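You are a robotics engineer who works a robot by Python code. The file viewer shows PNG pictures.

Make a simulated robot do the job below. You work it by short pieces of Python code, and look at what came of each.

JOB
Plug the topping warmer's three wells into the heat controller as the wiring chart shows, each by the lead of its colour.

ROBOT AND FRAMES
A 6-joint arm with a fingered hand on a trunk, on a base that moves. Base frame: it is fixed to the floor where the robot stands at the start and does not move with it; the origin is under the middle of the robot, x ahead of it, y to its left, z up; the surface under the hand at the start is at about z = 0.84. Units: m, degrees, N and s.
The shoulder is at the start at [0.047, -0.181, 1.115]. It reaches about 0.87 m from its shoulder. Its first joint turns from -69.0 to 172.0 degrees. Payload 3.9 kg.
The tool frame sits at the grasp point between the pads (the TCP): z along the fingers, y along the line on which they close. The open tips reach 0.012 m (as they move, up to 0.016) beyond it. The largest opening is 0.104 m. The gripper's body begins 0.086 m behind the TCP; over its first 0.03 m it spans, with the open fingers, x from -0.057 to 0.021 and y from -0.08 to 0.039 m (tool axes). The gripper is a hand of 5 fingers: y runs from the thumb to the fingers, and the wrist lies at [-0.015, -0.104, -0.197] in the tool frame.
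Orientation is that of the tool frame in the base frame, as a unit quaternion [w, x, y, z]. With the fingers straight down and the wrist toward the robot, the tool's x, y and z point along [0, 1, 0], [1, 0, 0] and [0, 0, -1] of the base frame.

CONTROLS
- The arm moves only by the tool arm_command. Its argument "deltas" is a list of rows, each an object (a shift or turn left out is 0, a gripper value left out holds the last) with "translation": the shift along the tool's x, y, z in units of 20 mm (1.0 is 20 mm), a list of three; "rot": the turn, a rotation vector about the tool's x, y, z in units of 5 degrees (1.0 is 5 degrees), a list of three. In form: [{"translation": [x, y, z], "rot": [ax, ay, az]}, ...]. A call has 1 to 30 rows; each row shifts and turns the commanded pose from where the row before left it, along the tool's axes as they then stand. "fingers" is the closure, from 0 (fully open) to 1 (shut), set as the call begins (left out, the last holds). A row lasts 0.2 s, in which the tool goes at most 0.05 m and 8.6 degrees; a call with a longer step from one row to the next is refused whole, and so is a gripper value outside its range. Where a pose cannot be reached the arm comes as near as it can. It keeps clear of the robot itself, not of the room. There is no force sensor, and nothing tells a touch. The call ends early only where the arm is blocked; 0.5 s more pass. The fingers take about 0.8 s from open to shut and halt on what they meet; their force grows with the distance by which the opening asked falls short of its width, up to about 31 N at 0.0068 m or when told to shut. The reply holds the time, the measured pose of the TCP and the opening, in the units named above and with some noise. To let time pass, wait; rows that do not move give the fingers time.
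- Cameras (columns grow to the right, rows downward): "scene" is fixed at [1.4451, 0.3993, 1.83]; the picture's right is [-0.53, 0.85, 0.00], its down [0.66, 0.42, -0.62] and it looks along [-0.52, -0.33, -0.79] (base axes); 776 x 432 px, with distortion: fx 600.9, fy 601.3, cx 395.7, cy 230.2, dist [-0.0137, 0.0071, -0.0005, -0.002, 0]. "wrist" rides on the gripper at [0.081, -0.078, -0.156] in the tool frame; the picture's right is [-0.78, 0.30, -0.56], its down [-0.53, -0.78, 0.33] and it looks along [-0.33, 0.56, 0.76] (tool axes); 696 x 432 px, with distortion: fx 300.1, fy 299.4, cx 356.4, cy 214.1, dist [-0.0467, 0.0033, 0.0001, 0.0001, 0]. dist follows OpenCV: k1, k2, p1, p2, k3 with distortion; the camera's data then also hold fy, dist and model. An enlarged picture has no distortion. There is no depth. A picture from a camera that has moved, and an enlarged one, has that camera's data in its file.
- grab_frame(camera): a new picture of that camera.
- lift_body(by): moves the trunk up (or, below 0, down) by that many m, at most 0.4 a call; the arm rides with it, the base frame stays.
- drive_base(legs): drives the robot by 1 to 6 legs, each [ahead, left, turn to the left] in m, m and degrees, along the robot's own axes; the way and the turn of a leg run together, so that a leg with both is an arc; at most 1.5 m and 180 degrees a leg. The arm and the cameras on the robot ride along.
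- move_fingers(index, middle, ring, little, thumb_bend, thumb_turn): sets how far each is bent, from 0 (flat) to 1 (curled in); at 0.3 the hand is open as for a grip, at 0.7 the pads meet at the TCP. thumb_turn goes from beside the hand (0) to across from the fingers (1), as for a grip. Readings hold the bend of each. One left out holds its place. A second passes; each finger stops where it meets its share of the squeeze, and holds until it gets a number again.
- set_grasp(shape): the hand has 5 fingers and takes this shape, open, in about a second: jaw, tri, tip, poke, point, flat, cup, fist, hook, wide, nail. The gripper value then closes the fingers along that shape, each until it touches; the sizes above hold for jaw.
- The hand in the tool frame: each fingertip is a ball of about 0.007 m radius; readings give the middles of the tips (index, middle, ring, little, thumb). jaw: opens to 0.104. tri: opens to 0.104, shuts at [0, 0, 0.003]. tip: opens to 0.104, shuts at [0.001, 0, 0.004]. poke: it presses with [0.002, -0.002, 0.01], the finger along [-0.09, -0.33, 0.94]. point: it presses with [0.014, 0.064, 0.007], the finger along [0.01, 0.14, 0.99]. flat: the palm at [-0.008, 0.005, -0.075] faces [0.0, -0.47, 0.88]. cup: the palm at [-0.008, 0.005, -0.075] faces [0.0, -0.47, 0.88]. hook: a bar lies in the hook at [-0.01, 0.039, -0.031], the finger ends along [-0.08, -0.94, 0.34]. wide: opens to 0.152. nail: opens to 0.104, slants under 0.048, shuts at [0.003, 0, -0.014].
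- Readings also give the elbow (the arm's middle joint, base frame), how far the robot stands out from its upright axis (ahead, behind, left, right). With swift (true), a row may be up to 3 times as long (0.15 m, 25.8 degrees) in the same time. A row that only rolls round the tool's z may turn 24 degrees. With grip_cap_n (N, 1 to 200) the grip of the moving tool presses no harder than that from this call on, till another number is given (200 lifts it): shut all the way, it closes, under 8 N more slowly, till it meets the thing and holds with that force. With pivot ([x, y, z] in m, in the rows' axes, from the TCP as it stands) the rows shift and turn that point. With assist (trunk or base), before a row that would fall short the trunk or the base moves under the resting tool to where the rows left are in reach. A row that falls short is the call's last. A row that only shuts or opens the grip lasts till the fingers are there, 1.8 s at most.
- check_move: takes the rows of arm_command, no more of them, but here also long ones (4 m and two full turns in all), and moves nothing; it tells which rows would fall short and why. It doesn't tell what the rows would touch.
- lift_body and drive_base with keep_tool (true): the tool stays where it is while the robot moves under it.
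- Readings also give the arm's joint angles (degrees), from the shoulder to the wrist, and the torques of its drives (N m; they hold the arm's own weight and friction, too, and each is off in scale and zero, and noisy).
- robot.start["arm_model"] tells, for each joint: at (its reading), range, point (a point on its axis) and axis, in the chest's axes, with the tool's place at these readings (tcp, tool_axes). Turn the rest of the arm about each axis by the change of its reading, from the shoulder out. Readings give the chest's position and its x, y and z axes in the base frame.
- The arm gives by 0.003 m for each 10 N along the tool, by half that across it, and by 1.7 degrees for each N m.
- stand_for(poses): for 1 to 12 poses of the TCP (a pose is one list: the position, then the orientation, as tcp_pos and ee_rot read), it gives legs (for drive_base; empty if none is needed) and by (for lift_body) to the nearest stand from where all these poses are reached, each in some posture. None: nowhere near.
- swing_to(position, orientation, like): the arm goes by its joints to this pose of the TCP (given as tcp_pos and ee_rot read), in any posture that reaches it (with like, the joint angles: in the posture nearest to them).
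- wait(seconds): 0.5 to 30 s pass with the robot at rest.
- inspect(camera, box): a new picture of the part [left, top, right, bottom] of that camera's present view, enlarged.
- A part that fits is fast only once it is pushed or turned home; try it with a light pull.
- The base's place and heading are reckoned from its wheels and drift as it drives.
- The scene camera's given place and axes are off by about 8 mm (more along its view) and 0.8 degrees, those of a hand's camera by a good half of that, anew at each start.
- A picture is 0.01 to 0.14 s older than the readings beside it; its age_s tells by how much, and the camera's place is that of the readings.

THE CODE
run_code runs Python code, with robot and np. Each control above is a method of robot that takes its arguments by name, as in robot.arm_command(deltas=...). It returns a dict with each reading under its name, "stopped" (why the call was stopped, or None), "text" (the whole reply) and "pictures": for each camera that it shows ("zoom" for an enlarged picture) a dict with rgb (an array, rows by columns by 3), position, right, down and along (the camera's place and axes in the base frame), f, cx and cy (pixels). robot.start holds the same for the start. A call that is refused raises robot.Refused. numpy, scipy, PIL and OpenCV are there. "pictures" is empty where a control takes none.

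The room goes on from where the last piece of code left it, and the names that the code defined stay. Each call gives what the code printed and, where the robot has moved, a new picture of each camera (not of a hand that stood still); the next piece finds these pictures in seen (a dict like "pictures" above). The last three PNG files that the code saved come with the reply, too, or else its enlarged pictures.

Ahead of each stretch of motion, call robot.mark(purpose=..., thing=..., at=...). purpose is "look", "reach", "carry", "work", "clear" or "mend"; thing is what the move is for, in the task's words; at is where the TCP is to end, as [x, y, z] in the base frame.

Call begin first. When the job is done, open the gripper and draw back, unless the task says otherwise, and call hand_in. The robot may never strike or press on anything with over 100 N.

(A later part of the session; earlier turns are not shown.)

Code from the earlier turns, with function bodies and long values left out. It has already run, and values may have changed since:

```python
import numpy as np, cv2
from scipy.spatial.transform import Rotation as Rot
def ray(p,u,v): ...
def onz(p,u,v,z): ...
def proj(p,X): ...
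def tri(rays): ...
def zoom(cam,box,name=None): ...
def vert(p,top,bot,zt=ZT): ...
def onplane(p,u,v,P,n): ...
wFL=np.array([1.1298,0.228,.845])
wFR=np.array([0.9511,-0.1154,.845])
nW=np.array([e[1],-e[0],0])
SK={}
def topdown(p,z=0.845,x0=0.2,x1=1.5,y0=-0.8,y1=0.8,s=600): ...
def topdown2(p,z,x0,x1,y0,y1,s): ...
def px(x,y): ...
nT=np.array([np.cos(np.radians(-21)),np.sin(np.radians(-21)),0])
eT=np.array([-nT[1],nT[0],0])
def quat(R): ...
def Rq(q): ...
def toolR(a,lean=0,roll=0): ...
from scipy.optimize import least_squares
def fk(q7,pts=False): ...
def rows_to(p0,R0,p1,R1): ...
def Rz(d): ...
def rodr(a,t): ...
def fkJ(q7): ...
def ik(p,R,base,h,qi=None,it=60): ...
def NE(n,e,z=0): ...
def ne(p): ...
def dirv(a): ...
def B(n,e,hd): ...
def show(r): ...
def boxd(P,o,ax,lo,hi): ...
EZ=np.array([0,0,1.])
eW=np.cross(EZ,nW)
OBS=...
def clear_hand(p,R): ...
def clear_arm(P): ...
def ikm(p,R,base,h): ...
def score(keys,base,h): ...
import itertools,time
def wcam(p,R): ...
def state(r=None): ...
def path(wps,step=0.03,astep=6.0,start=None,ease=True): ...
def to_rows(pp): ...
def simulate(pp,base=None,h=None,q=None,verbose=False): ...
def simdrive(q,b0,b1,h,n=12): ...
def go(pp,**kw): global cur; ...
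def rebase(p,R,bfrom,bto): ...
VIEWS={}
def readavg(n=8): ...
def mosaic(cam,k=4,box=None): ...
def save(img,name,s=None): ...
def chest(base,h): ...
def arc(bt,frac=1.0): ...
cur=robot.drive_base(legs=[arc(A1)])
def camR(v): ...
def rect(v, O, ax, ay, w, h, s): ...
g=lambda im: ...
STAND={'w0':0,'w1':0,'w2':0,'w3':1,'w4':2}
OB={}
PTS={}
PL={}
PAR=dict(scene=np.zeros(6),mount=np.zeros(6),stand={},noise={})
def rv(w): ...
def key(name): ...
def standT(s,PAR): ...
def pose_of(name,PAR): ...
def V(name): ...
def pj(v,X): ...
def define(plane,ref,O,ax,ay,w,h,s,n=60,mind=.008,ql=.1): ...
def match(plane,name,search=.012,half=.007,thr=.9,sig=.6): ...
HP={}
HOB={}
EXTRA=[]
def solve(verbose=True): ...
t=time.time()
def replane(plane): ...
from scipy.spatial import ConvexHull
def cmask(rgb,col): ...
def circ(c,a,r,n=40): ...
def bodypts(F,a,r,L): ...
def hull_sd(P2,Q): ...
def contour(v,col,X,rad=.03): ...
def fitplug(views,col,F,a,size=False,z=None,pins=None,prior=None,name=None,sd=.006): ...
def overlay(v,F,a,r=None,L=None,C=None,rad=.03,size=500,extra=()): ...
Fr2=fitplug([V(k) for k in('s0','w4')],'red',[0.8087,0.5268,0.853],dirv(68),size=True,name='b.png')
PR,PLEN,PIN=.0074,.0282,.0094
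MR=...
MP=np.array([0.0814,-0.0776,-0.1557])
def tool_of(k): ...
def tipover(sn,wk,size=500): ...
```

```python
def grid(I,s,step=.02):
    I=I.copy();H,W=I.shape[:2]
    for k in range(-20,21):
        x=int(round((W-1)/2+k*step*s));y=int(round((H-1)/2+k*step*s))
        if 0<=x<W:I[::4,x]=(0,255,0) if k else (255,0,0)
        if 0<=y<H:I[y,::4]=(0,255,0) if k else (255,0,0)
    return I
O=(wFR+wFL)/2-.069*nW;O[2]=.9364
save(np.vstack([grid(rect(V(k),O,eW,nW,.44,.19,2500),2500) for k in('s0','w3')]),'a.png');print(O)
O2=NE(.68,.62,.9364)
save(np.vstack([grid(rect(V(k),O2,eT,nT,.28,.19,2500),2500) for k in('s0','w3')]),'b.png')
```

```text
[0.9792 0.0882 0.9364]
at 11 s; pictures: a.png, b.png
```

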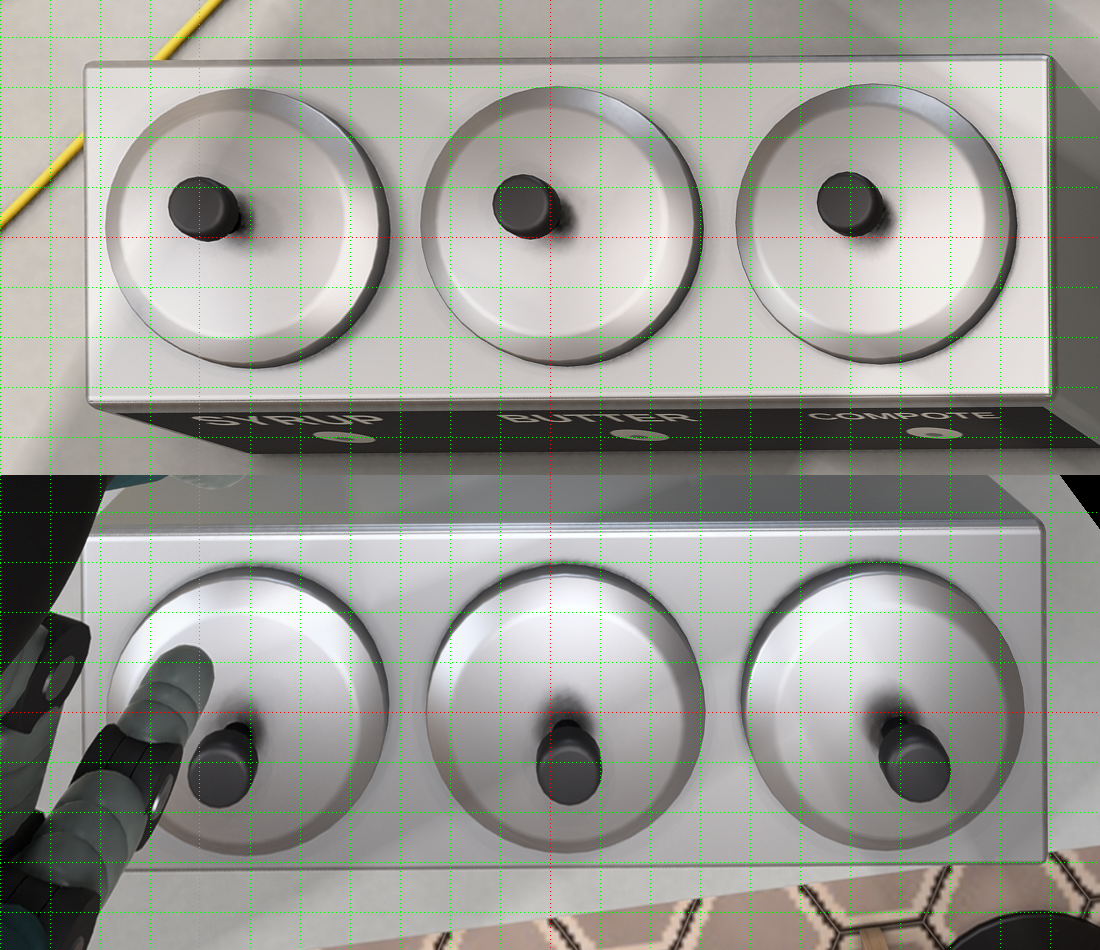

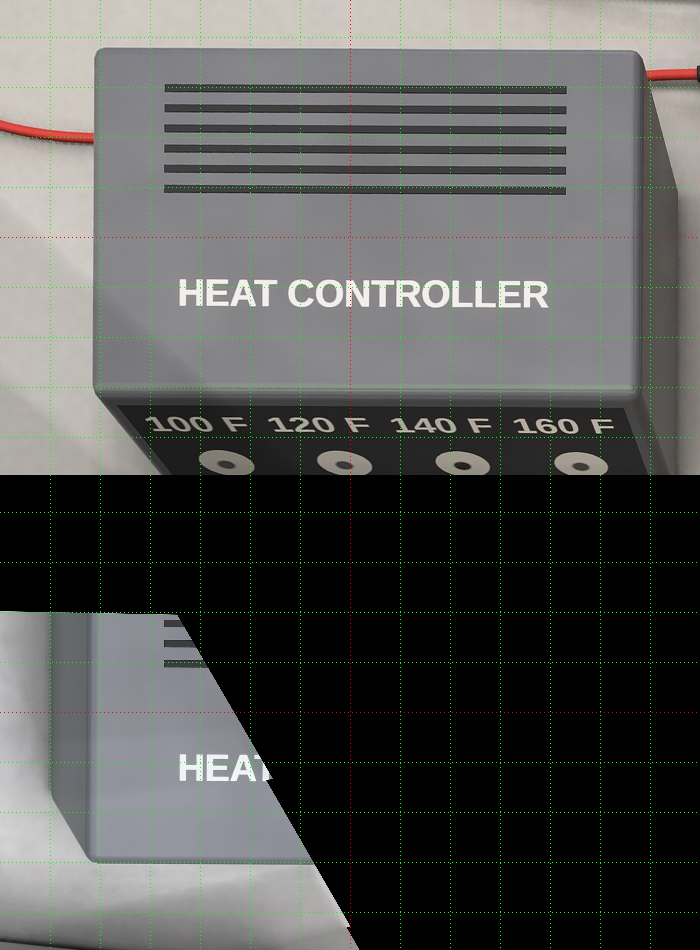

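```python
ZT=.841
eC=dirv(68.7);nC=dirv(68.7-90);eW=dirv(62.9);nW=dirv(62.9-90)
cC=NE(.6735,.6263,ZT);cW=O-.003*nW+.006*eW;cW[2]=ZT
OBS.update(table=(NE(0,0,0),[nT,eT,EZ],[.484,-.28,0],[1.08,.87,ZT]),warmer=(cW,[nW,eW,EZ],[-.069,-.194,0],[.069,.194,.093]),lids=(cW,[nW,eW,EZ],[-.055,-.18,0],[.055,.18,.102]),
 knobs=(cW,[nW,eW,EZ],[-.013,-.138,0],[.013,.138,.124]),ctrl=(cC,[nC,eC,EZ],[-.07,-.11,0],[.07,.11,.0955]))
for i,k in enumerate(['100','120','140','160']):SK[k]=cC+.07*nC+(-.075+.05*i)*eC+[0,0,.034]
for i,k in enumerate(['syrup','butter','compote']):SK[k]=cW+.069*nW+(-.125+.125*i)*eW+[0,0,.034]
HAND=np.array([[0.005,0.026,-0.033,.009],[0.002,0.023,-0.011,.008],[0.008,0.024,-0.058,.010],[0.011,0.022,-0.08,.012],[-0.012,0.028,-0.035,.009],[-0.01,0.006,-0.028,.008],[-0.029,0.024,-0.04,.009],[-0.027,0.003,-0.036,.008],[-0.044,0.018,-0.05,.008],[-0.04,0.0,-0.045,.007],[-0.047,0.012,-0.083,.010],
[0,-0.031,-0.016,.010],[0.003,-0.037,-0.045,.012],[0.002,-0.038,-0.07,.016],[-0.035,-0.015,-0.108,.02],[0,-0.015,-0.108,.022],[-0.016,-0.052,-0.13,.034],[-0.015,-0.078,-0.163,.04],[-0.015,-0.104,-0.197,.052],[0.083,-0.082,-0.162,.022],[0.05,-0.075,-0.155,.012]])
def handover(sn,wk,size=800):
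    v=V(sn);p,R=tool_of(wk);T=HAND[:,:3]@R.T+p;X=p+R@[0,-.04,-.1]
    c=pj(v,X)[0];R_=.15*v['f']/((X-v['position'])@v['along']);s=size/2/R_
    M=np.array([[s,0,size/2-s*c[0]],[0,s,size/2-s*c[1]]]);I=cv2.warpAffine(v['rgb'],M,(size,size),flags=cv2.INTER_CUBIC)
    for t,r in zip(T,HAND[:,3]):
        d=t-v['position'];P=pj(v,circ(t,d/np.linalg.norm(d),r));cv2.polylines(I,[np.round((P@M[:,:2].T+M[:,2])*16).astype(np.int32)],True,(0,255,0),1,cv2.LINE_AA,4)
    return I
save(np.hstack([handover('s3','w3'),handover('s4','w4')]),'a.png')
PC=np.array([0,-.0005,.0037])
def grip(F,a,back,lean,roll=0):
    R=toolR(a,lean,roll);return np.array(F)-np.array(a)*back-R@PC,R
for lean in(0,5,10,15,20):
    for roll in(-10,0,10,20):
        back={0:.019,5:.016}.get(lean,.014)
        print(lean,roll,[ (k,clear_hand(*grip(SK[k]+.012*nC,-nC,back,lean,roll))[0],clear_hand(*grip(SK[k],-nC,back,lean,roll))[0]) for k in('140','100')])
    print('pick',clear_hand(*grip(Fr2[0],dirv(68),.014,lean)))
```

```text
0 -10 [('140', (0.013, 'ctrl', 2), (0.001, 'ctrl', 2)), ('100', (-0.0006, 'warmer', 8), (0.001, 'ctrl', 2))]
0 0 [('140', (0.013, 'ctrl', 2), (0.001, 'ctrl', 2)), ('100', (-0.0015, 'warmer', 8), (0.001, 'ctrl', 2))]
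0 10 [('140', (0.0109, 'warmer', 9), (0.0015, 'ctrl', 2)), ('100', (-0.0025, 'warmer', 8), (0.0015, 'ctrl', 2))]
0 20 [('140', (0.0088, 'warmer', 8), (0.001, 'ctrl', 13)), ('100', (-0.0035, 'warmer', 8), (0.002, 'ctrl', 2))]
pick [(0.0145, 'table', 1), (0.0153, 'ctrl', 6)]
5 -10 [('140', (0.0154, 'ctrl', 2), (0.0034, 'ctrl', 2)), ('100', (-0.0022, 'warmer', 8), (0.0034, 'ctrl', 2))]
5 0 [('140', (0.013, 'warmer', 9), (0.0034, 'ctrl', 2)), ('100', (-0.003, 'warmer', 8), (0.0034, 'ctrl', 2))]
5 10 [('140', (0.0099, 'warmer', 9), (0.004, 'ctrl', 2)), ('100', (-0.0039, 'warmer', 8), (0.004, 'ctrl', 2))]
5 20 [('140', (0.0085, 'warmer', 8), (0.0044, 'ctrl', 2)), ('100', (-0.0049, 'warmer', 8), (0.0044, 'ctrl', 2))]
pick [(0.0146, 'table', 1), (0.0151, 'ctrl', 6)]
10 -10 [('140', (0.0166, 'warmer', 9), (0.0064, 'ctrl', 0)), ('100', (-0.0044, 'warmer', 8), (0.0064, 'ctrl', 0))]
10 0 [('140', (0.0116, 'warmer', 9), (0.0064, 'ctrl', 0)), ('100', (-0.0052, 'warmer', 8), (0.0064, 'ctrl', 0))]
10 10 [('140', (0.0084, 'warmer', 9), (0.0064, 'ctrl', 0)), ('100', (-0.006, 'warmer', 8), (0.006, 'warmer', 8))]
10 20 [('140', (0.0075, 'warmer', 9), (0.0064, 'ctrl', 0)), ('100', (-0.0068, 'warmer', 8), (0.0051, 'warmer', 8))]
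pick [(0.0146, 'table', 1), (0.0152, 'ctrl', 6)]
15 -10 [('140', (0.014, 'warmer', 9), (0.0079, 'ctrl', 1)), ('100', (-0.0082, 'warmer', 8), (-0.0007, 'warmer', 10))]
15 0 [('140', (0.009, 'warmer', 9), (0.0079, 'ctrl', 1)), ('100', (-0.0089, 'warmer', 8), (0.0026, 'warmer', 10))]
15 10 [('140', (0.0054, 'warmer', 9), (0.0079, 'ctrl', 1)), ('100', (-0.0096, 'warmer', 8), (0.0023, 'warmer', 8))]
15 20 [('140', (0.0024, 'lids', 14), (0.0042, 'warmer', 10)), ('100', (-0.0104, 'warmer', 8), (0.0011, 'lids', 10))]
pick [(0.0136, 'ctrl', 4), (0.0145, 'table', 1)]
20 -10 [('140', (0.0118, 'warmer', 9), (0.0091, 'ctrl', 1)), ('100', (-0.0137, 'lids', 10), (-0.0068, 'warmer', 10))]
20 0 [('140', (0.0071, 'warmer', 9), (0.0091, 'ctrl', 1)), ('100', (-0.0126, 'lids', 10), (-0.0036, 'warmer', 10))]
20 10 [('140', (0.0014, 'lids', 14), (0.0039, 'warmer', 10)), ('100', (-0.0128, 'warmer', 8), (-0.0041, 'lids', 10))]
20 20 [('140', (-0.0056, 'lids', 16), (-0.0032, 'warmer', 10)), ('100', (-0.0135, 'warmer', 8), (-0.0052, 'lids', 10))]
pick [(0.0125, 'ctrl', 4), (0.0143, 'table', 1)]
at 11 s; pictures: a.png
```

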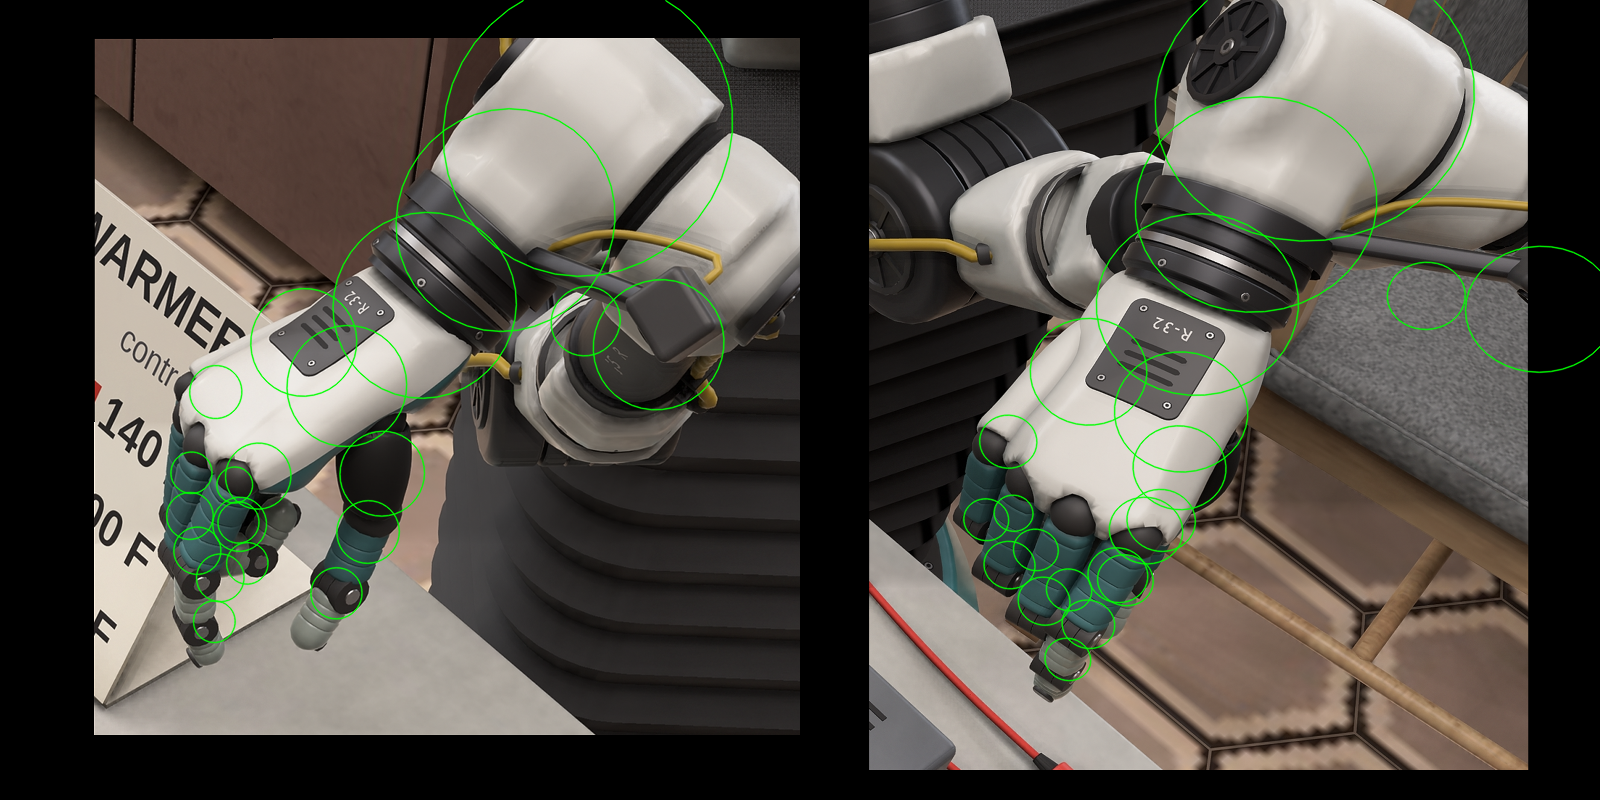

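```python
HAND[[0,4,6,8],1]+=.008;HAND[[1,2],1]+=.005
ST=2
def to_odo(p,R,s=None):
    M,t=standT(ST if s is None else s,PAR);return M.T@(np.array(p)-t),M.T@R
def to_map(p,R,s=None):
    M,t=standT(ST if s is None else s,PAR);return M@np.array(p)+t,M@R
def basemap():
    b=state()[2];p,R=to_map([b[0],b[1],0],Rz(b[2]));return [p[0],p[1],np.degrees(np.arctan2(R[1,0],R[0,0]))]
NOW=tool_of('w4')
def plan(wps,start=None,verbose=False,**kw):
    pp=path(wps,start=start or NOW,**kw);simulate(pp,basemap(),verbose=verbose);return pp
def run(pp,**kw):
    global cur,NOW
    rows=to_rows(pp)
    while rows:
        cur=robot.arm_command(deltas=rows[:30],**kw);rows=rows[30:];kw={}
        if cur['stopped']:break
    show(cur);m=to_map(*state()[:2]);print('torques',cur['joint torques']);print('miss mm',(m[0]-pp[-1][0])*1000,np.degrees(Rot.from_matrix(m[1]@pp[-1][1].T).as_rotvec()))
    NOW=pp[-1] if not cur['stopped'] else m
def shot(k,kk=4,box=(0,0,440,432)):
    VIEWS[k]=mosaic('wrist',kk,box);STAND[key(k)]=ST
G=grip(Fr2[0],dirv(68.1),.014,12)
pp=plan([(G[0]+[0,0,.10]+.01*eT,G[1],.04),(G[0]+[0,0,.025],G[1],.025)])
run(pp,fingers=0.77)
shot('w5');VIEWS['s5']=mosaic('scene',6,(600,230,750,390))
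print(tool_of('w5')[0]-NOW[0]);save(VIEWS['w5'],'a.png',.5);save(VIEWS['s5'],'b.png',.8)
```

```text
rows 7 err,marg,arm,hand,dq [0, 9, (0.099, 'table', 0), (0.0071, 'ctrl', 6, 7), 6] end q [ 25. -12.  94. -45. -93.  70.]
{'stopped': None, 'time_s': 12.8, 'tcp_pos': [0.7992, 0.5259, 0.9061], 'ee_rot': [-0.057, 0.824, 0.557, 0.086], 'opening': 0.0214, 'bend': [0.6, 0.93, 0.95, 0.96, 0.61, 1.0], 'joint angles': [28.3, -12.6, 0.0, 94.5, -46.1, -96.4, 67.9], 'robot x, y, heading': [0.2893, 0.246, 53.9], 'chest position': [0.2782, 0.2309, 1.2216]}
tips [[0.0005, 0.0174, 0.004], [-0.0084, -0.0033, -0.0467], [-0.0255, -0.0068, -0.0554], [-0.0362, -0.0082, -0.0616], [-0.0002, -0.0206, 0.003]]
torques [10.54, -3.49, -0.2, 7.56, -1.02, 0.34, 0.05]
miss mm [ 0.1219  4.104  28.5997] [-0.1852 -0.046  -0.3423]
[0.003  0.0052 0.0279]
at 13 s; pictures: scene, wrist, a.png, b.png
```

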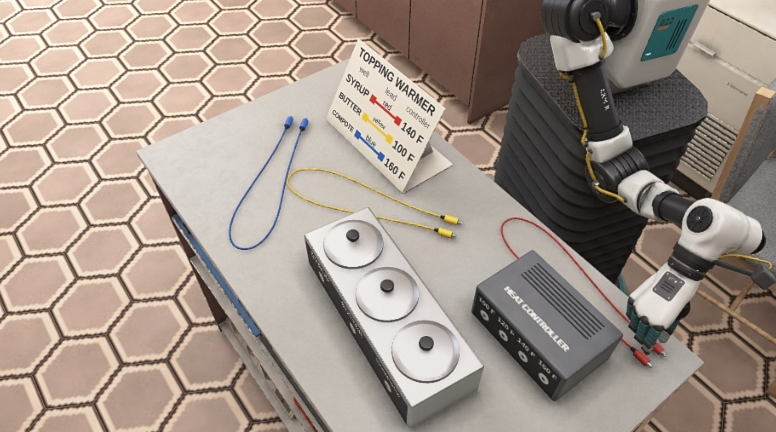

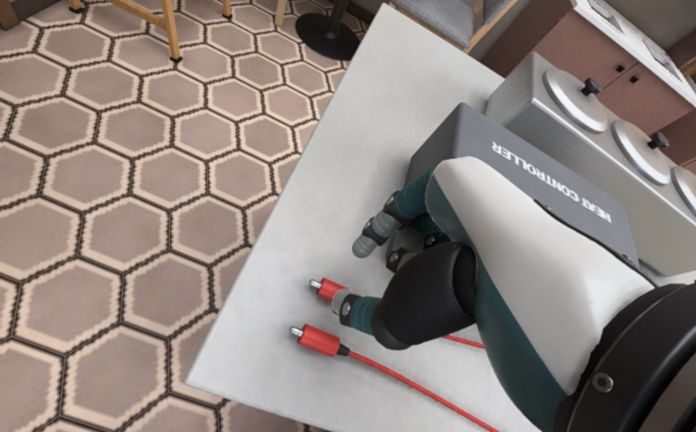

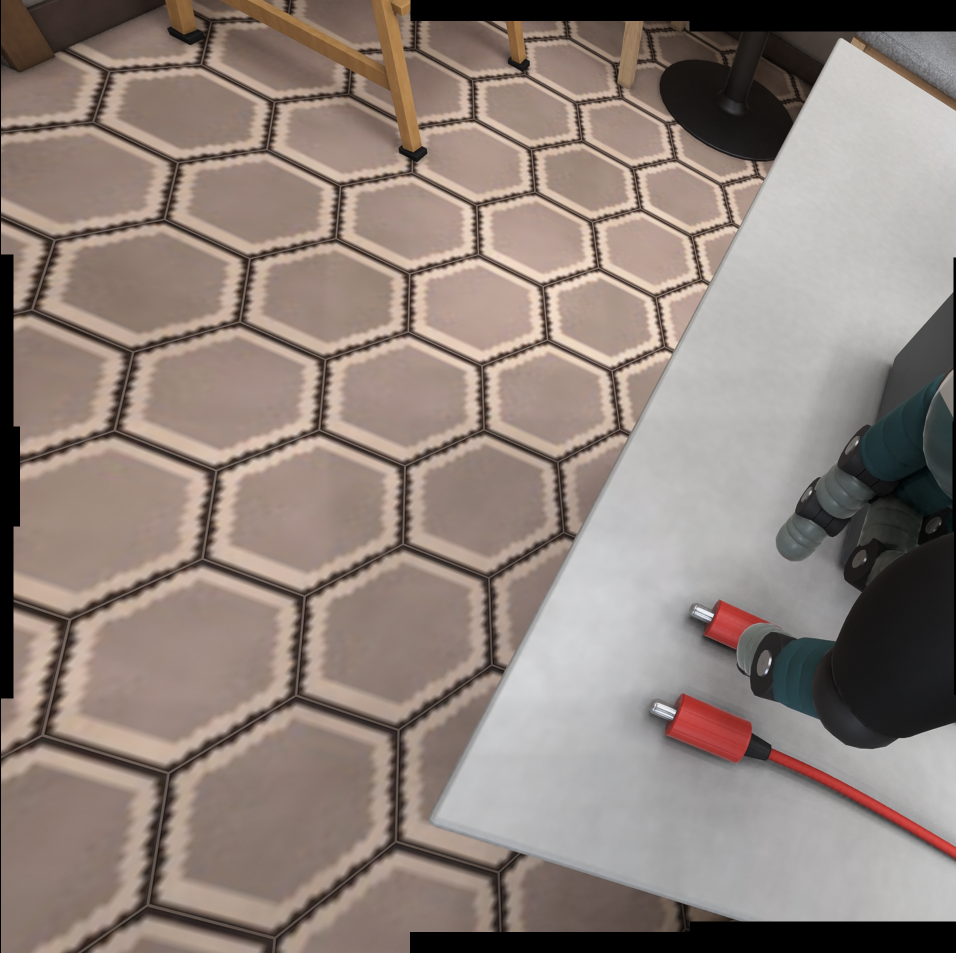

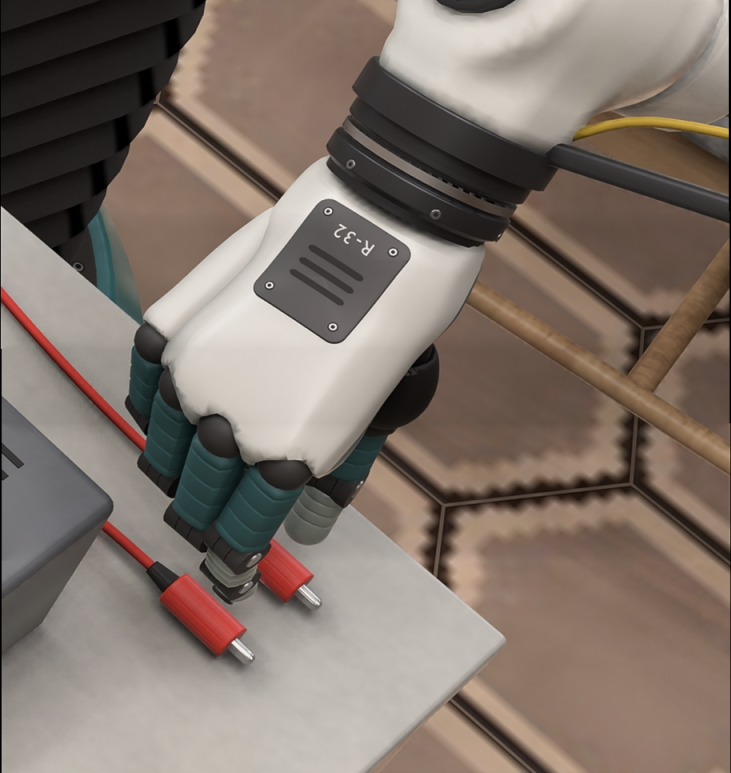

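```python
print(cur['text']);print(to_rows(pp));print([x[0] for x in pp])
NOW=tool_of('w5')
print(robot.check_move(deltas=to_rows(path([G],start=NOW,step=.015)))['text'])
```

```text
time_s: 12.8
tcp_pos: [0.7992, 0.5259, 0.9061]
ee_rot: [-0.057, 0.824, 0.557, 0.086]
opening: 0.0214
shape: tip
bend: [0.6, 0.93, 0.95, 0.96, 0.61, 1.0]
fingertips: [[0.0005, 0.0174, 0.004], [-0.0084, -0.0033, -0.0467], [-0.0255, -0.0068, -0.0554], [-0.0362, -0.0082, -0.0616], [-0.0002, -0.0206, 0.003]]
joint angles: [28.3, -12.6, 0.0, 94.5, -46.1, -96.4, 67.9]
joint torques: [10.54, -3.49, -0.2, 7.56, -1.02, 0.34, 0.05]
elbow: [0.4856, 0.334, 0.9399]
out of reach, approached as far as the arm can: row 6 (row 6: the arm would meet the robot's body; short by 0.007 m and 0.0 degrees)
joints allow a turn about the tool's z of: [30.0, 0.0]
trunk travel left (down, up): [-0.326, 0.132]
robot x, y, heading: [0.2893, 0.246, 53.9]
stands out: [0.545, 0.284, 0.289, 0.299]
chest position: [0.2782, 0.2309, 1.2216]
chest axes: [[0.5869, 0.8082, -0.0483], [-0.8091, 0.5877, 0.0016], [0.0296, 0.0381, 0.9988]]
[{'translation': [0.33416115244171946, -1.6514466047464358, 1.614879054309718], 'rot': [0.4945594391692717, 0.02836921629664038, 0.6165654346183396]}, {'translation': [0.13151582474821055, -1.359623961291616, 1.5682391577949195], 'rot': [0.49455943916927253, 0.028369216296639944, 0.6165654346183375]}, {'translation': [-0.07531803683476175, -0.9245968667902371, 1.494979130682713], 'rot': [0.49455943916927153, 0.02836921629664028, 0.6165654346183425]}, {'translation': [-0.261203459787442, -0.35515628488324835, 1.3781266599076665], 'rot': [0.4086372350927784, 0.023440495097375245, 0.5094465386798118]}, {'translation': [-0.32166932440028334, -0.07079394223787346, 1.2544553214097336], 'rot': [0.0, 0.0, 0.0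]}, {'translation': [-0.37957406536776056, -0.00476270612254551, 1.121481355621152], 'rot': [0.0, 0.0, 0.0]}, {'translation': [-0.5119555212106575, 0.09960963553125098, 0.9588633091099398], 'rot': [0.0, 0.0, 0.0]}]
[array([0.8595, 0.4844, 1.0779]), array([0.8365, 0.5021, 1.0413]), array([0.8171, 0.5161, 1.0073]), array([0.8036, 0.525 , 0.9761]), array([0.7983, 0.5275, 0.9477]), array([0.7966, 0.5271, 0.9218]), array([0.7954, 0.5245, 0.8983]), array([0.795 , 0.5182, 0.8774])]
would fall short: row 1, 2, 3, 4 (row 1: the arm would meet the robot's body; short by 0.003 m and 0.0 degrees; another posture of the arm reaches the last pose; with assist the robot looks for a place from which the rows are in reach)
fingertips at the last pose, as now bent (base frame): [[0.814, 0.516, 0.849], [0.786, 0.506, 0.897], [0.777, 0.491, 0.901], [0.771, 0.48, 0.906], [0.778, 0.529, 0.85]]
at 13 s; pictures: scene, wrist
```

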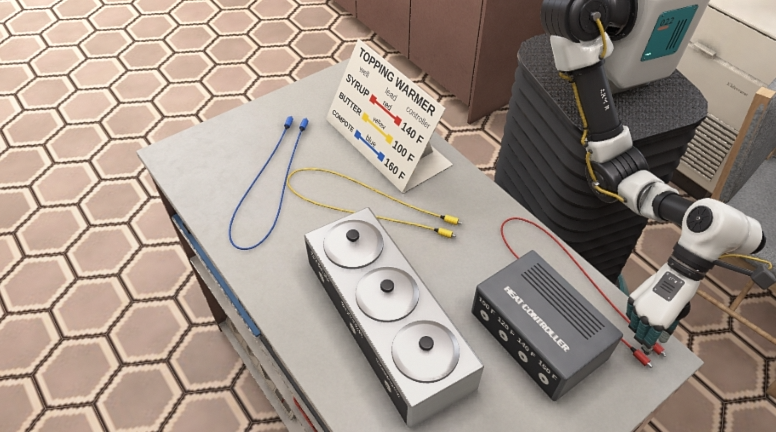

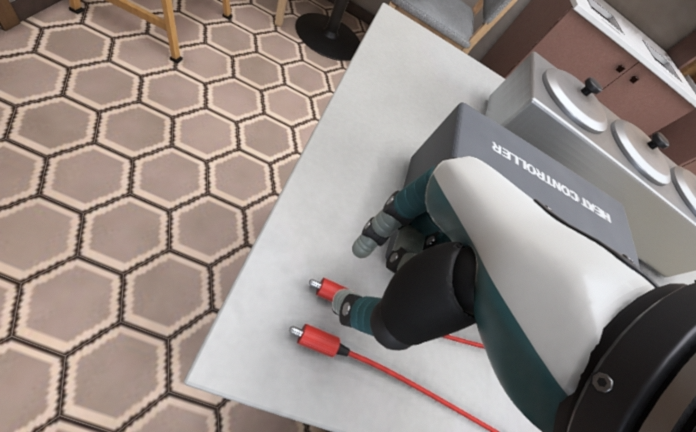

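```python
p,R,b,h,q=state()
def posefor(qq,b=b,h=h):
    cp,cR=chest(b,h);pp_,RR,J,P=fkJ(qq);return cp+cR@pp_,cR@RR,P
pq,Rq_,_=posefor(q)
def chk(qq):
    pt,Rt,P=posefor(qq);t=robot.check_move(deltas=rows_to(pq,Rq_,pt,Rt))['text'].split('\n')[0];return t
for j2 in(-20,-12,-5,0,5,10,20,30):
    out=[]
    for j1 in(40,35,32,29,26,23,20,15,10,5,0):
        t=chk([j1,j2,0,94,-46,-96,68]);out.append(f"{j1}:{'ok' if 'every row' in t else 'B' if 'body' in t else '?'}")
    print(j2,' '.join(out))
```

```text
-20 40:B 35:B 32:B 29:B 26:B 23:B 20:B 15:B 10:B 5:B 0:B
-12 40:ok 35:ok 32:ok 29:ok 26:ok 23:B 20:B 15:B 10:B 5:B 0:B
-5 40:ok 35:ok 32:ok 29:ok 26:ok 23:ok 20:ok 15:ok 10:B 5:B 0:B
0 40:ok 35:ok 32:ok 29:ok 26:ok 23:ok 20:ok 15:ok 10:ok 5:B 0:B
5 40:ok 35:ok 32:ok 29:ok 26:ok 23:ok 20:ok 15:ok 10:ok 5:ok 0:ok
10 40:ok 35:ok 32:ok 29:ok 26:ok 23:ok 20:ok 15:ok 10:ok 5:ok 0:ok
20 40:ok 35:ok 32:ok 29:ok 26:ok 23:ok 20:ok 15:ok 10:ok 5:ok 0:ok
30 40:ok 35:ok 32:ok 29:ok 26:ok 23:ok 20:ok 15:ok 10:ok 5:ok 0:ok
at 13 s; pictures: scene, wrist
```

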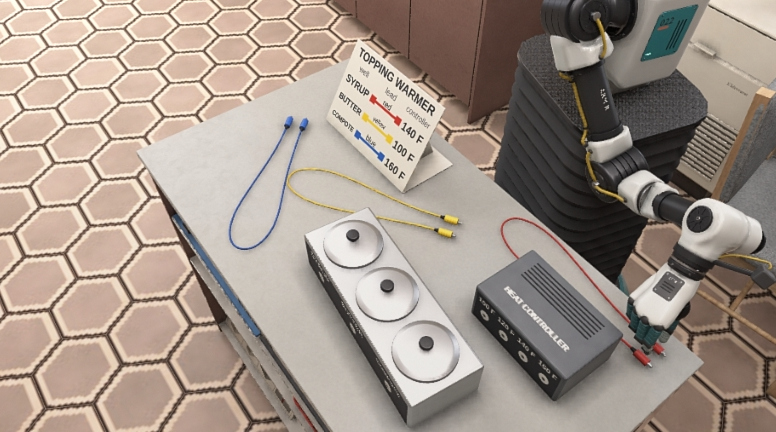

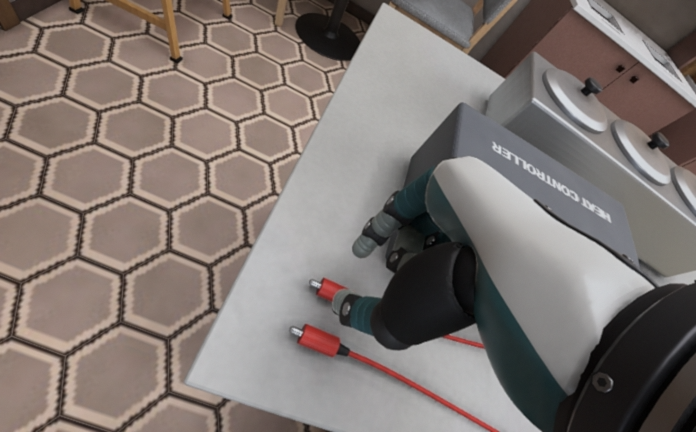

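```python
shot('w5b',5,(450,90,660,250));match('ct','w5b',search=.004,half=.006,thr=.88);_=solve()
def bodymarg(q):
    return min(q[1]+15,(q[0]-np.interp(q[1],[-12,-5,0,5],[26,14,8,-60]))/2)
for d in(0,4,6,8):
    bb=basemap();bb[2]+=d;qq=ik(*G,bb,h,q)[0];print(d,np.round(qq),bodymarg(qq))
cur=robot.drive_base(legs=[[0,0,6]],keep_tool=True);show(cur);ST=3;PAR['stand'][3]=PAR['stand'][2].copy()
shot('w6',5,(270,200,420,380));shot('w6b',5,(450,90,660,250));VIEWS['s6']=mosaic('scene',6,(610,250,740,380))
match('ct','w6b',search=.005,half=.006,thr=.88);_=solve()
Fr1=fitplug([V(k) for k in('s0','w5','w6')],'red',Fr2[0]-.037*nT,dirv(68),name='a.png')
Fr2=fitplug([V(k) for k in('s0','w4','w5','w6')],'red',Fr2[0],dirv(68),name='b.png')
save(np.hstack([tipover('w6','w6'),tipover('s6','w6')]),'c.png')
```

```text
ct w5b 30 of 30 shift mm [-0.6  3.5]
cost 29.7 {'s0': (82, np.float64(0.08), np.float64(1.4)), 'w0': (25, np.float64(0.1), np.float64(0.4)), 'w1': (44, np.float64(0.09), np.float64(0.5)), 'w2': (33, np.float64(0.12), np.float64(6.0)), 'w3': (6, np.float64(0.11), np.float64(0.1)), 'w4': (7, np.float64(0.07), np.float64(0.5)), 'w4b': (17, np.float64(0.11), np.float64(0.3)), 'w5b': (30, np.float64(0.06), np.float64(0.2))}
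scene [  5.16   0.32 -11.03   0.22   0.29  -0.86] mount [-0.66 -1.32  0.97 -0.21 -0.16  0.39]
stands {1: [-0.91, -1.8, 0.09, -0.0, 0.0, -0.29], 2: [-5.97, -5.34, -0.07, -0.0, 0.0, -0.35]}
noise {'w2': [0.1, -0.19, -0.12, 0.04, -0.03, 0.08], 'w3': [0.04, -0.15, -0.11, 0.0, -0.0, 0.02], 'w4': [0.15, -0.27, 0.32, 0.06, 0.02, 0.02], 'w5': [-0.12, 0.48, -0.15, -0.06, 0.01, -0.0]}
ctrl top z 0.9345672087992519
0 [ 23. -11.   0.  91. -44. -90.  73.] -0.8946641190762641
4 [ 21.  -7.   0.  95. -41. -93.  75.] 2.2634740282819976
6 [ 20.  -4.   0.  96. -39. -95.  76.] 3.638270205017867
8 [ 19.  -1.   0.  98. -37. -96.  77.] 4.6077179545994
{'stopped': None, 'time_s': 14.8, 'tcp_pos': [0.7984, 0.527, 0.9061], 'ee_rot': [-0.059, 0.822, 0.56, 0.086], 'opening': 0.0214, 'bend': [0.6, 0.93, 0.95, 0.96, 0.61, 1.0], 'joint angles': [25.6, -4.8, 0.0, 99.9, -40.7, -101.5, 70.6], 'robot x, y, heading': [0.2886, 0.2476, 60.0], 'chest position': [0.2808, 0.2305, 1.2211]}
tips [[0.0005, 0.0174, 0.004], [-0.0084, -0.0033, -0.0467], [-0.0255, -0.0068, -0.0554], [-0.0362, -0.0082, -0.0616], [-0.0002, -0.0206, 0.003]]
ct w6b 30 of 30 shift mm [-2.1  0.1]
cost 31.0 {'s0': (82, np.float64(0.08), np.float64(1.4)), 'w0': (25, np.float64(0.1), np.float64(0.4)), 'w1': (44, np.float64(0.09), np.float64(0.5)), 'w2': (33, np.float64(0.12), np.float64(6.0)), 'w3': (6, np.float64(0.12), np.float64(0.2)), 'w4': (7, np.float64(0.06), np.float64(0.5)), 'w4b': (17, np.float64(0.12), np.float64(0.3)), 'w5b': (30, np.float64(0.07), np.float64(0.3)), 'w6b': (30, np.float64(0.05), np.float64(0.4))}
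scene [  4.95   0.38 -11.35   0.23   0.28  -0.87] mount [-0.62 -1.38  0.9  -0.21 -0.17  0.38]
stands {1: [-0.83, -1.82, 0.1, -0.0, 0.0, -0.29], 2: [-5.89, -5.56, -0.02, -0.0, 0.0, -0.35], 3: [-4.77, -4.4, -0.06, -0.0, -0.0, -0.22]}
noise {'w3': [0.05, -0.16, -0.12, 0.0, -0.0, 0.02], 'w4': [0.16, -0.27, 0.31, 0.06, 0.03, 0.01], 'w5': [-0.08, 0.45, -0.22, -0.06, 0.02, 0.0], 'w6': [-0.06, 0.03, 0.09, 0.01, -0.02, -0.0]}
ctrl top z 0.9349180803723608
red front [0.7661 0.5442 0.8477] ne [0.5202 0.7826 0.8477] yaw 68.1 pitch -1.5 r 0.0074 L 0.0282
red front [0.801  0.53   0.8472] ne [0.5579 0.7819 0.8472] yaw 68.0 pitch -1.9 r 0.0074 L 0.0282
at 15 s; pictures: scene, wrist, a.png, b.png, c.png
```

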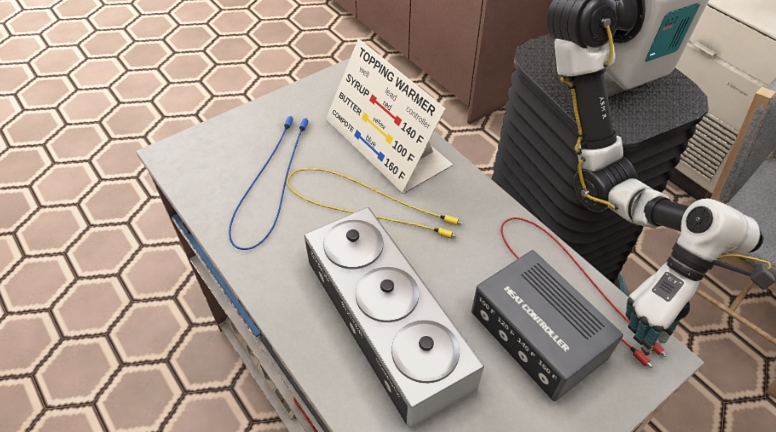

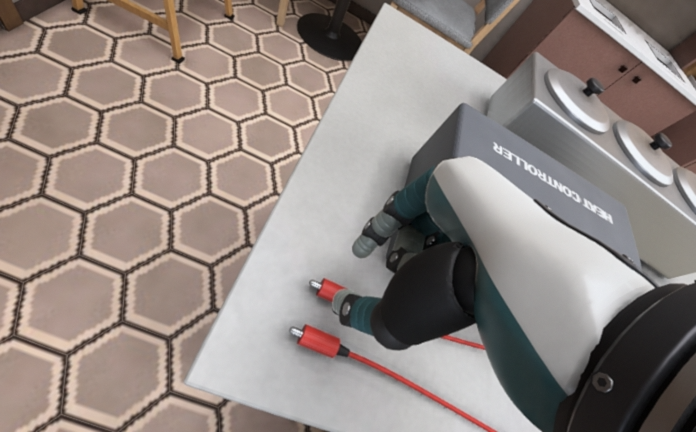

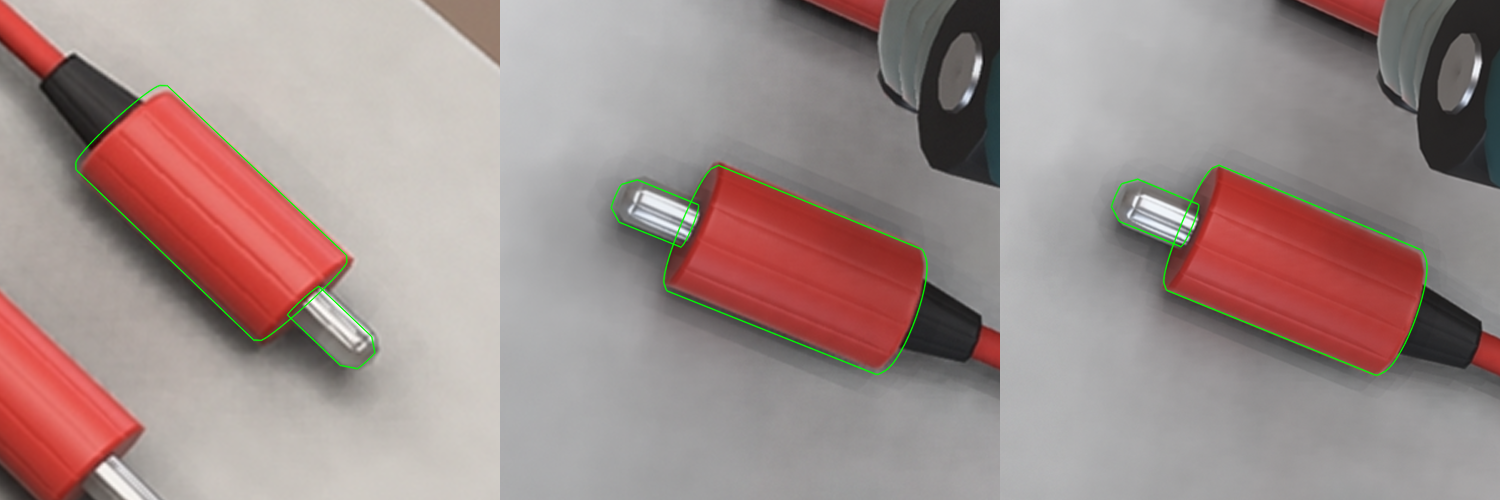

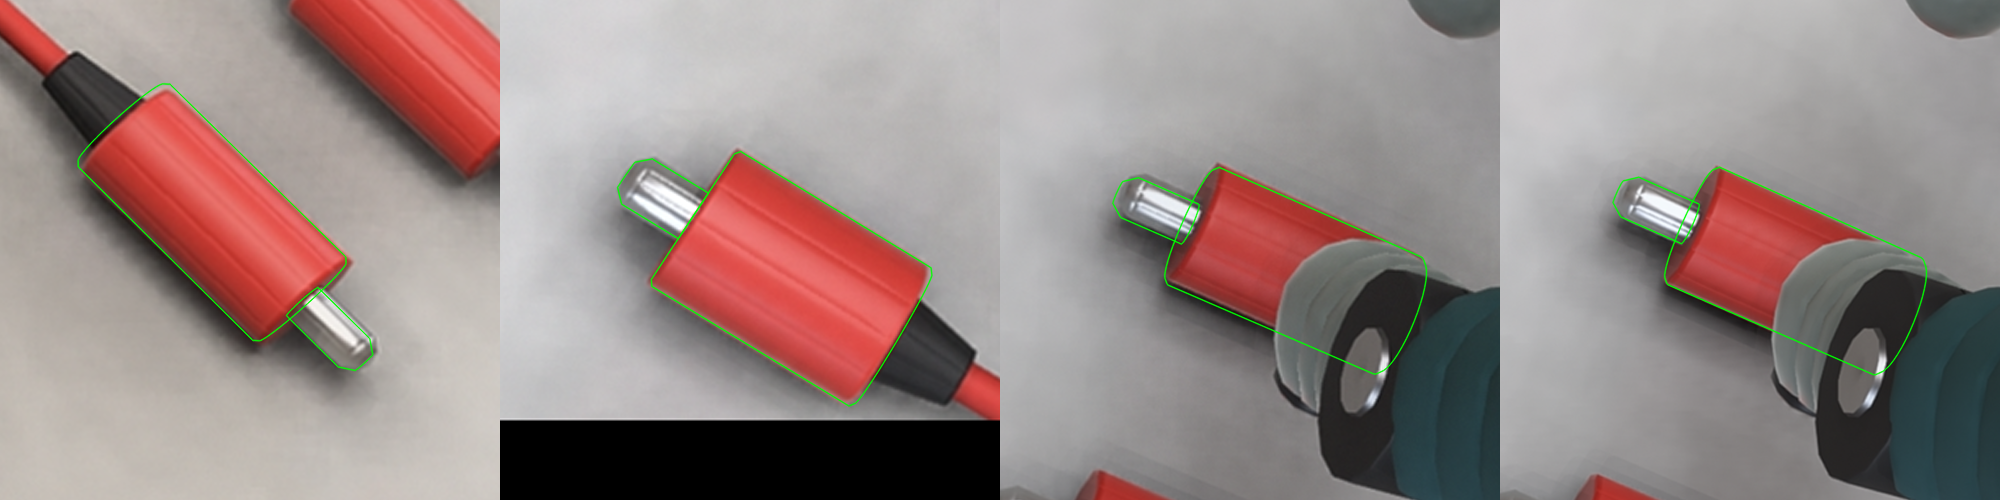

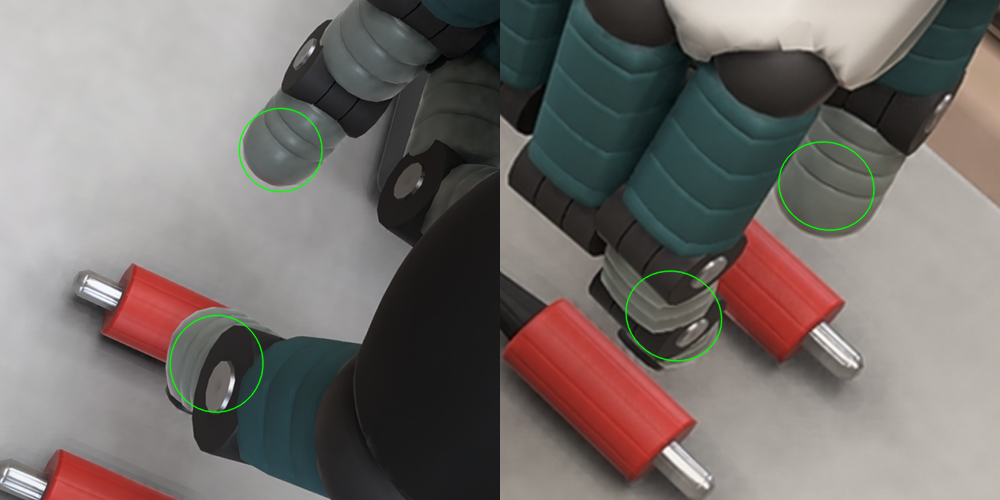

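```python
def plan(wps,start=None,verbose=False,**kw):
    pp=path(wps,start=start or NOW,**kw);simulate(pp,basemap(),verbose=verbose)
    if start is None:
        rows=to_rows(pp);print('check:',robot.check_move(deltas=rows[:30])['text'].split('\n')[0])
    return pp
def run(pp,**kw):
    global cur,NOW
    rows=to_rows(pp);short=False
    while rows:
        cur=robot.arm_command(deltas=rows[:30],**kw);rows=rows[30:];kw={}
        bad=[l for l in cur['text'].split('\n') if 'out of reach' in l or 'blocked' in l]
        if cur['stopped'] or bad: print('!!',cur['stopped'],bad);short=True;break
    show(cur);m=to_map(*state()[:2]);print('torques',cur['joint torques']);print('miss mm',(m[0]-pp[-1][0])*1000,np.degrees(Rot.from_matrix(m[1]@pp[-1][1].T).as_rotvec()))
    NOW=m if short else pp[-1]
NOW=tool_of('w6')
F=Fr2[0].copy();F[2]=.8482
PC=np.array([0,-.0012,.0037])
G=grip(F,dirv(68.0),.014,12)
pp=plan([(G[0]+[0,0,.022],G[1],.02),(G[0]+[0,0,.0005],G[1],.011)])
run(pp)
shot('w7',5,(270,200,420,380));shot('w7b',5,(450,60,690,250));VIEWS['s7']=mosaic('scene',6,(610,260,740,390))
match('ct','w7b',search=.005,half=.006,thr=.85);_=solve()
print((tool_of('w7')[0]-NOW[0])*1000)
save(np.hstack([tipover('w7','w7'),tipover('s7','w7')]),'c.png')
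```

```text
rows 4 err,marg,arm,hand,dq [np.float64(0.0001), 13, (0.074, 'table', 4), (0.0049, 'ctrl', 6, 2), 2] end q [ 20.  -3.  97. -38. -95.  76.]
check: every row is in reach
{'stopped': None, 'time_s': 16.0, 'tcp_pos': [0.7983, 0.5199, 0.8525], 'ee_rot': [-0.059, 0.822, 0.56, 0.087], 'opening': 0.0215, 'bend': [0.6, 0.93, 0.95, 0.96, 0.61, 1.0], 'joint angles': [20.1, -4.0, 0.0, 96.8, -39.0, -94.7, 75.9], 'robot x, y, heading': [0.2886, 0.2476, 60.0], 'chest position': [0.2804, 0.2301, 1.2212]}
tips [[0.0005, 0.0174, 0.004], [-0.0084, -0.0033, -0.0467], [-0.0255, -0.0068, -0.0554], [-0.0362, -0.0082, -0.0616], [-0.0002, -0.0206, 0.003]]
torques [8.83, -0.75, -0.34, 5.63, -0.9, 0.17, -0.02]
miss mm [-2.1938  0.0106  0.1186] [ 0.0515 -0.0499  0.3059]
ct w7b 20 of 20 shift mm [ 4.4 -3.5]
cost 34.2 {'s0': (82, np.float64(0.08), np.float64(1.4)), 'w0': (25, np.float64(0.1), np.float64(0.4)), 'w1': (44, np.float64(0.09), np.float64(0.5)), 'w2': (33, np.float64(0.12), np.float64(5.9)), 'w3': (6, np.float64(0.12), np.float64(0.2)), 'w4': (7, np.float64(0.08), np.float64(0.5)), 'w4b': (17, np.float64(0.13), np.float64(0.3)), 'w5b': (30, np.float64(0.09), np.float64(0.3)), 'w6b': (30, np.float64(0.09), np.float64(0.5)), 'w7b': (20, np.float64(0.1), np.float64(0.5))}
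scene [  6.4    0.68 -10.6    0.23   0.31  -0.9 ] mount [-0.71 -1.26  1.1  -0.22 -0.2   0.37]
stands {1: [-1.26, -1.54, 0.07, -0.0, 0.0, -0.3], 2: [-6.49, -4.32, -0.1, -0.0, -0.0, -0.33], 3: [-5.51, -4.0, 0.04, 0.0, 0.0, -0.3]}
noise {'w4': [0.18, -0.27, 0.31, 0.08, 0.03, 0.02], 'w5': [-0.18, 0.52, -0.1, -0.07, 0.0, -0.0], 'w6': [-0.75, 0.13, 0.15, -0.01, -0.06, -0.06], 'w7': [0.77, -0.17, -0.21, 0.01, 0.04, 0.07]}
ctrl top z 0.9337816797291933
[-0.1873  0.8119 -0.5581]
at 16 s; pictures: scene, wrist, c.png
```

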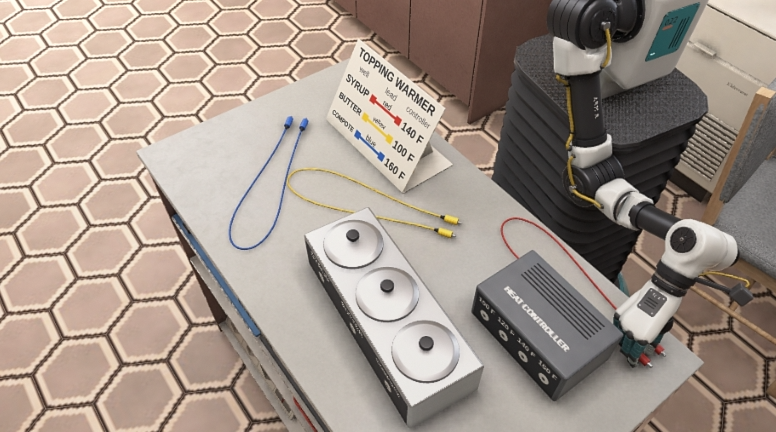

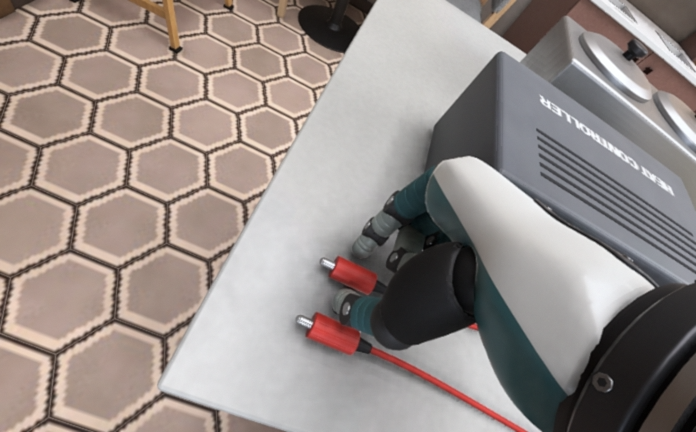

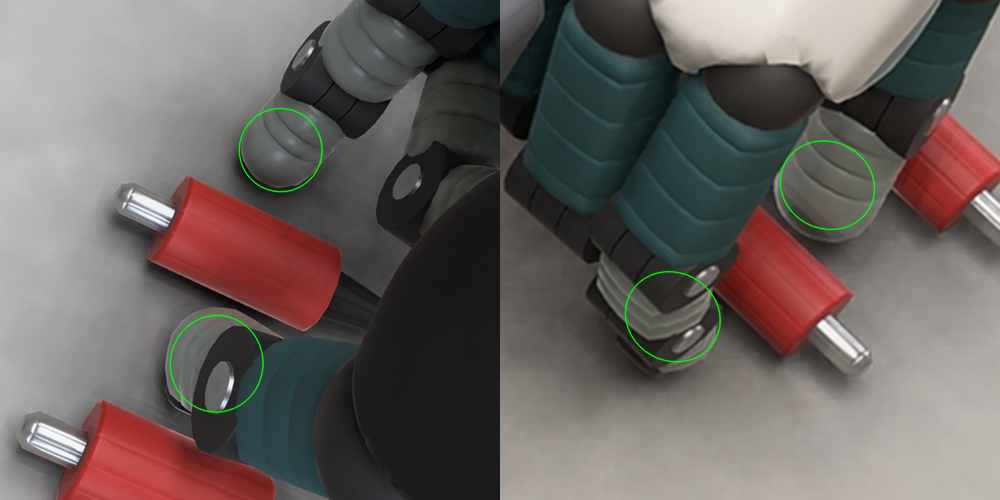

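```python
PR,PLEN,PIN=.0073,.0278,.0094
Fx=fitplug([V(k) for k in('s0','w4','w7')],'red',Fr2[0],dirv(68),name='b.png')
p,R=tool_of('w7');print('centre in tool',R.T@(Fx[0]-.014*Fx[1]-p),R.T@Fx[1])
```

```text
red front [0.8002 0.5311 0.8467] ne [0.5567 0.7825 0.8467] yaw 68.7 pitch 0.8 r 0.0073 L 0.0278
centre in tool [-0.0004 -0.0017  0.0053] [ 0.9805 -0.0089  0.1963]
at 16 s; pictures: b.png
```

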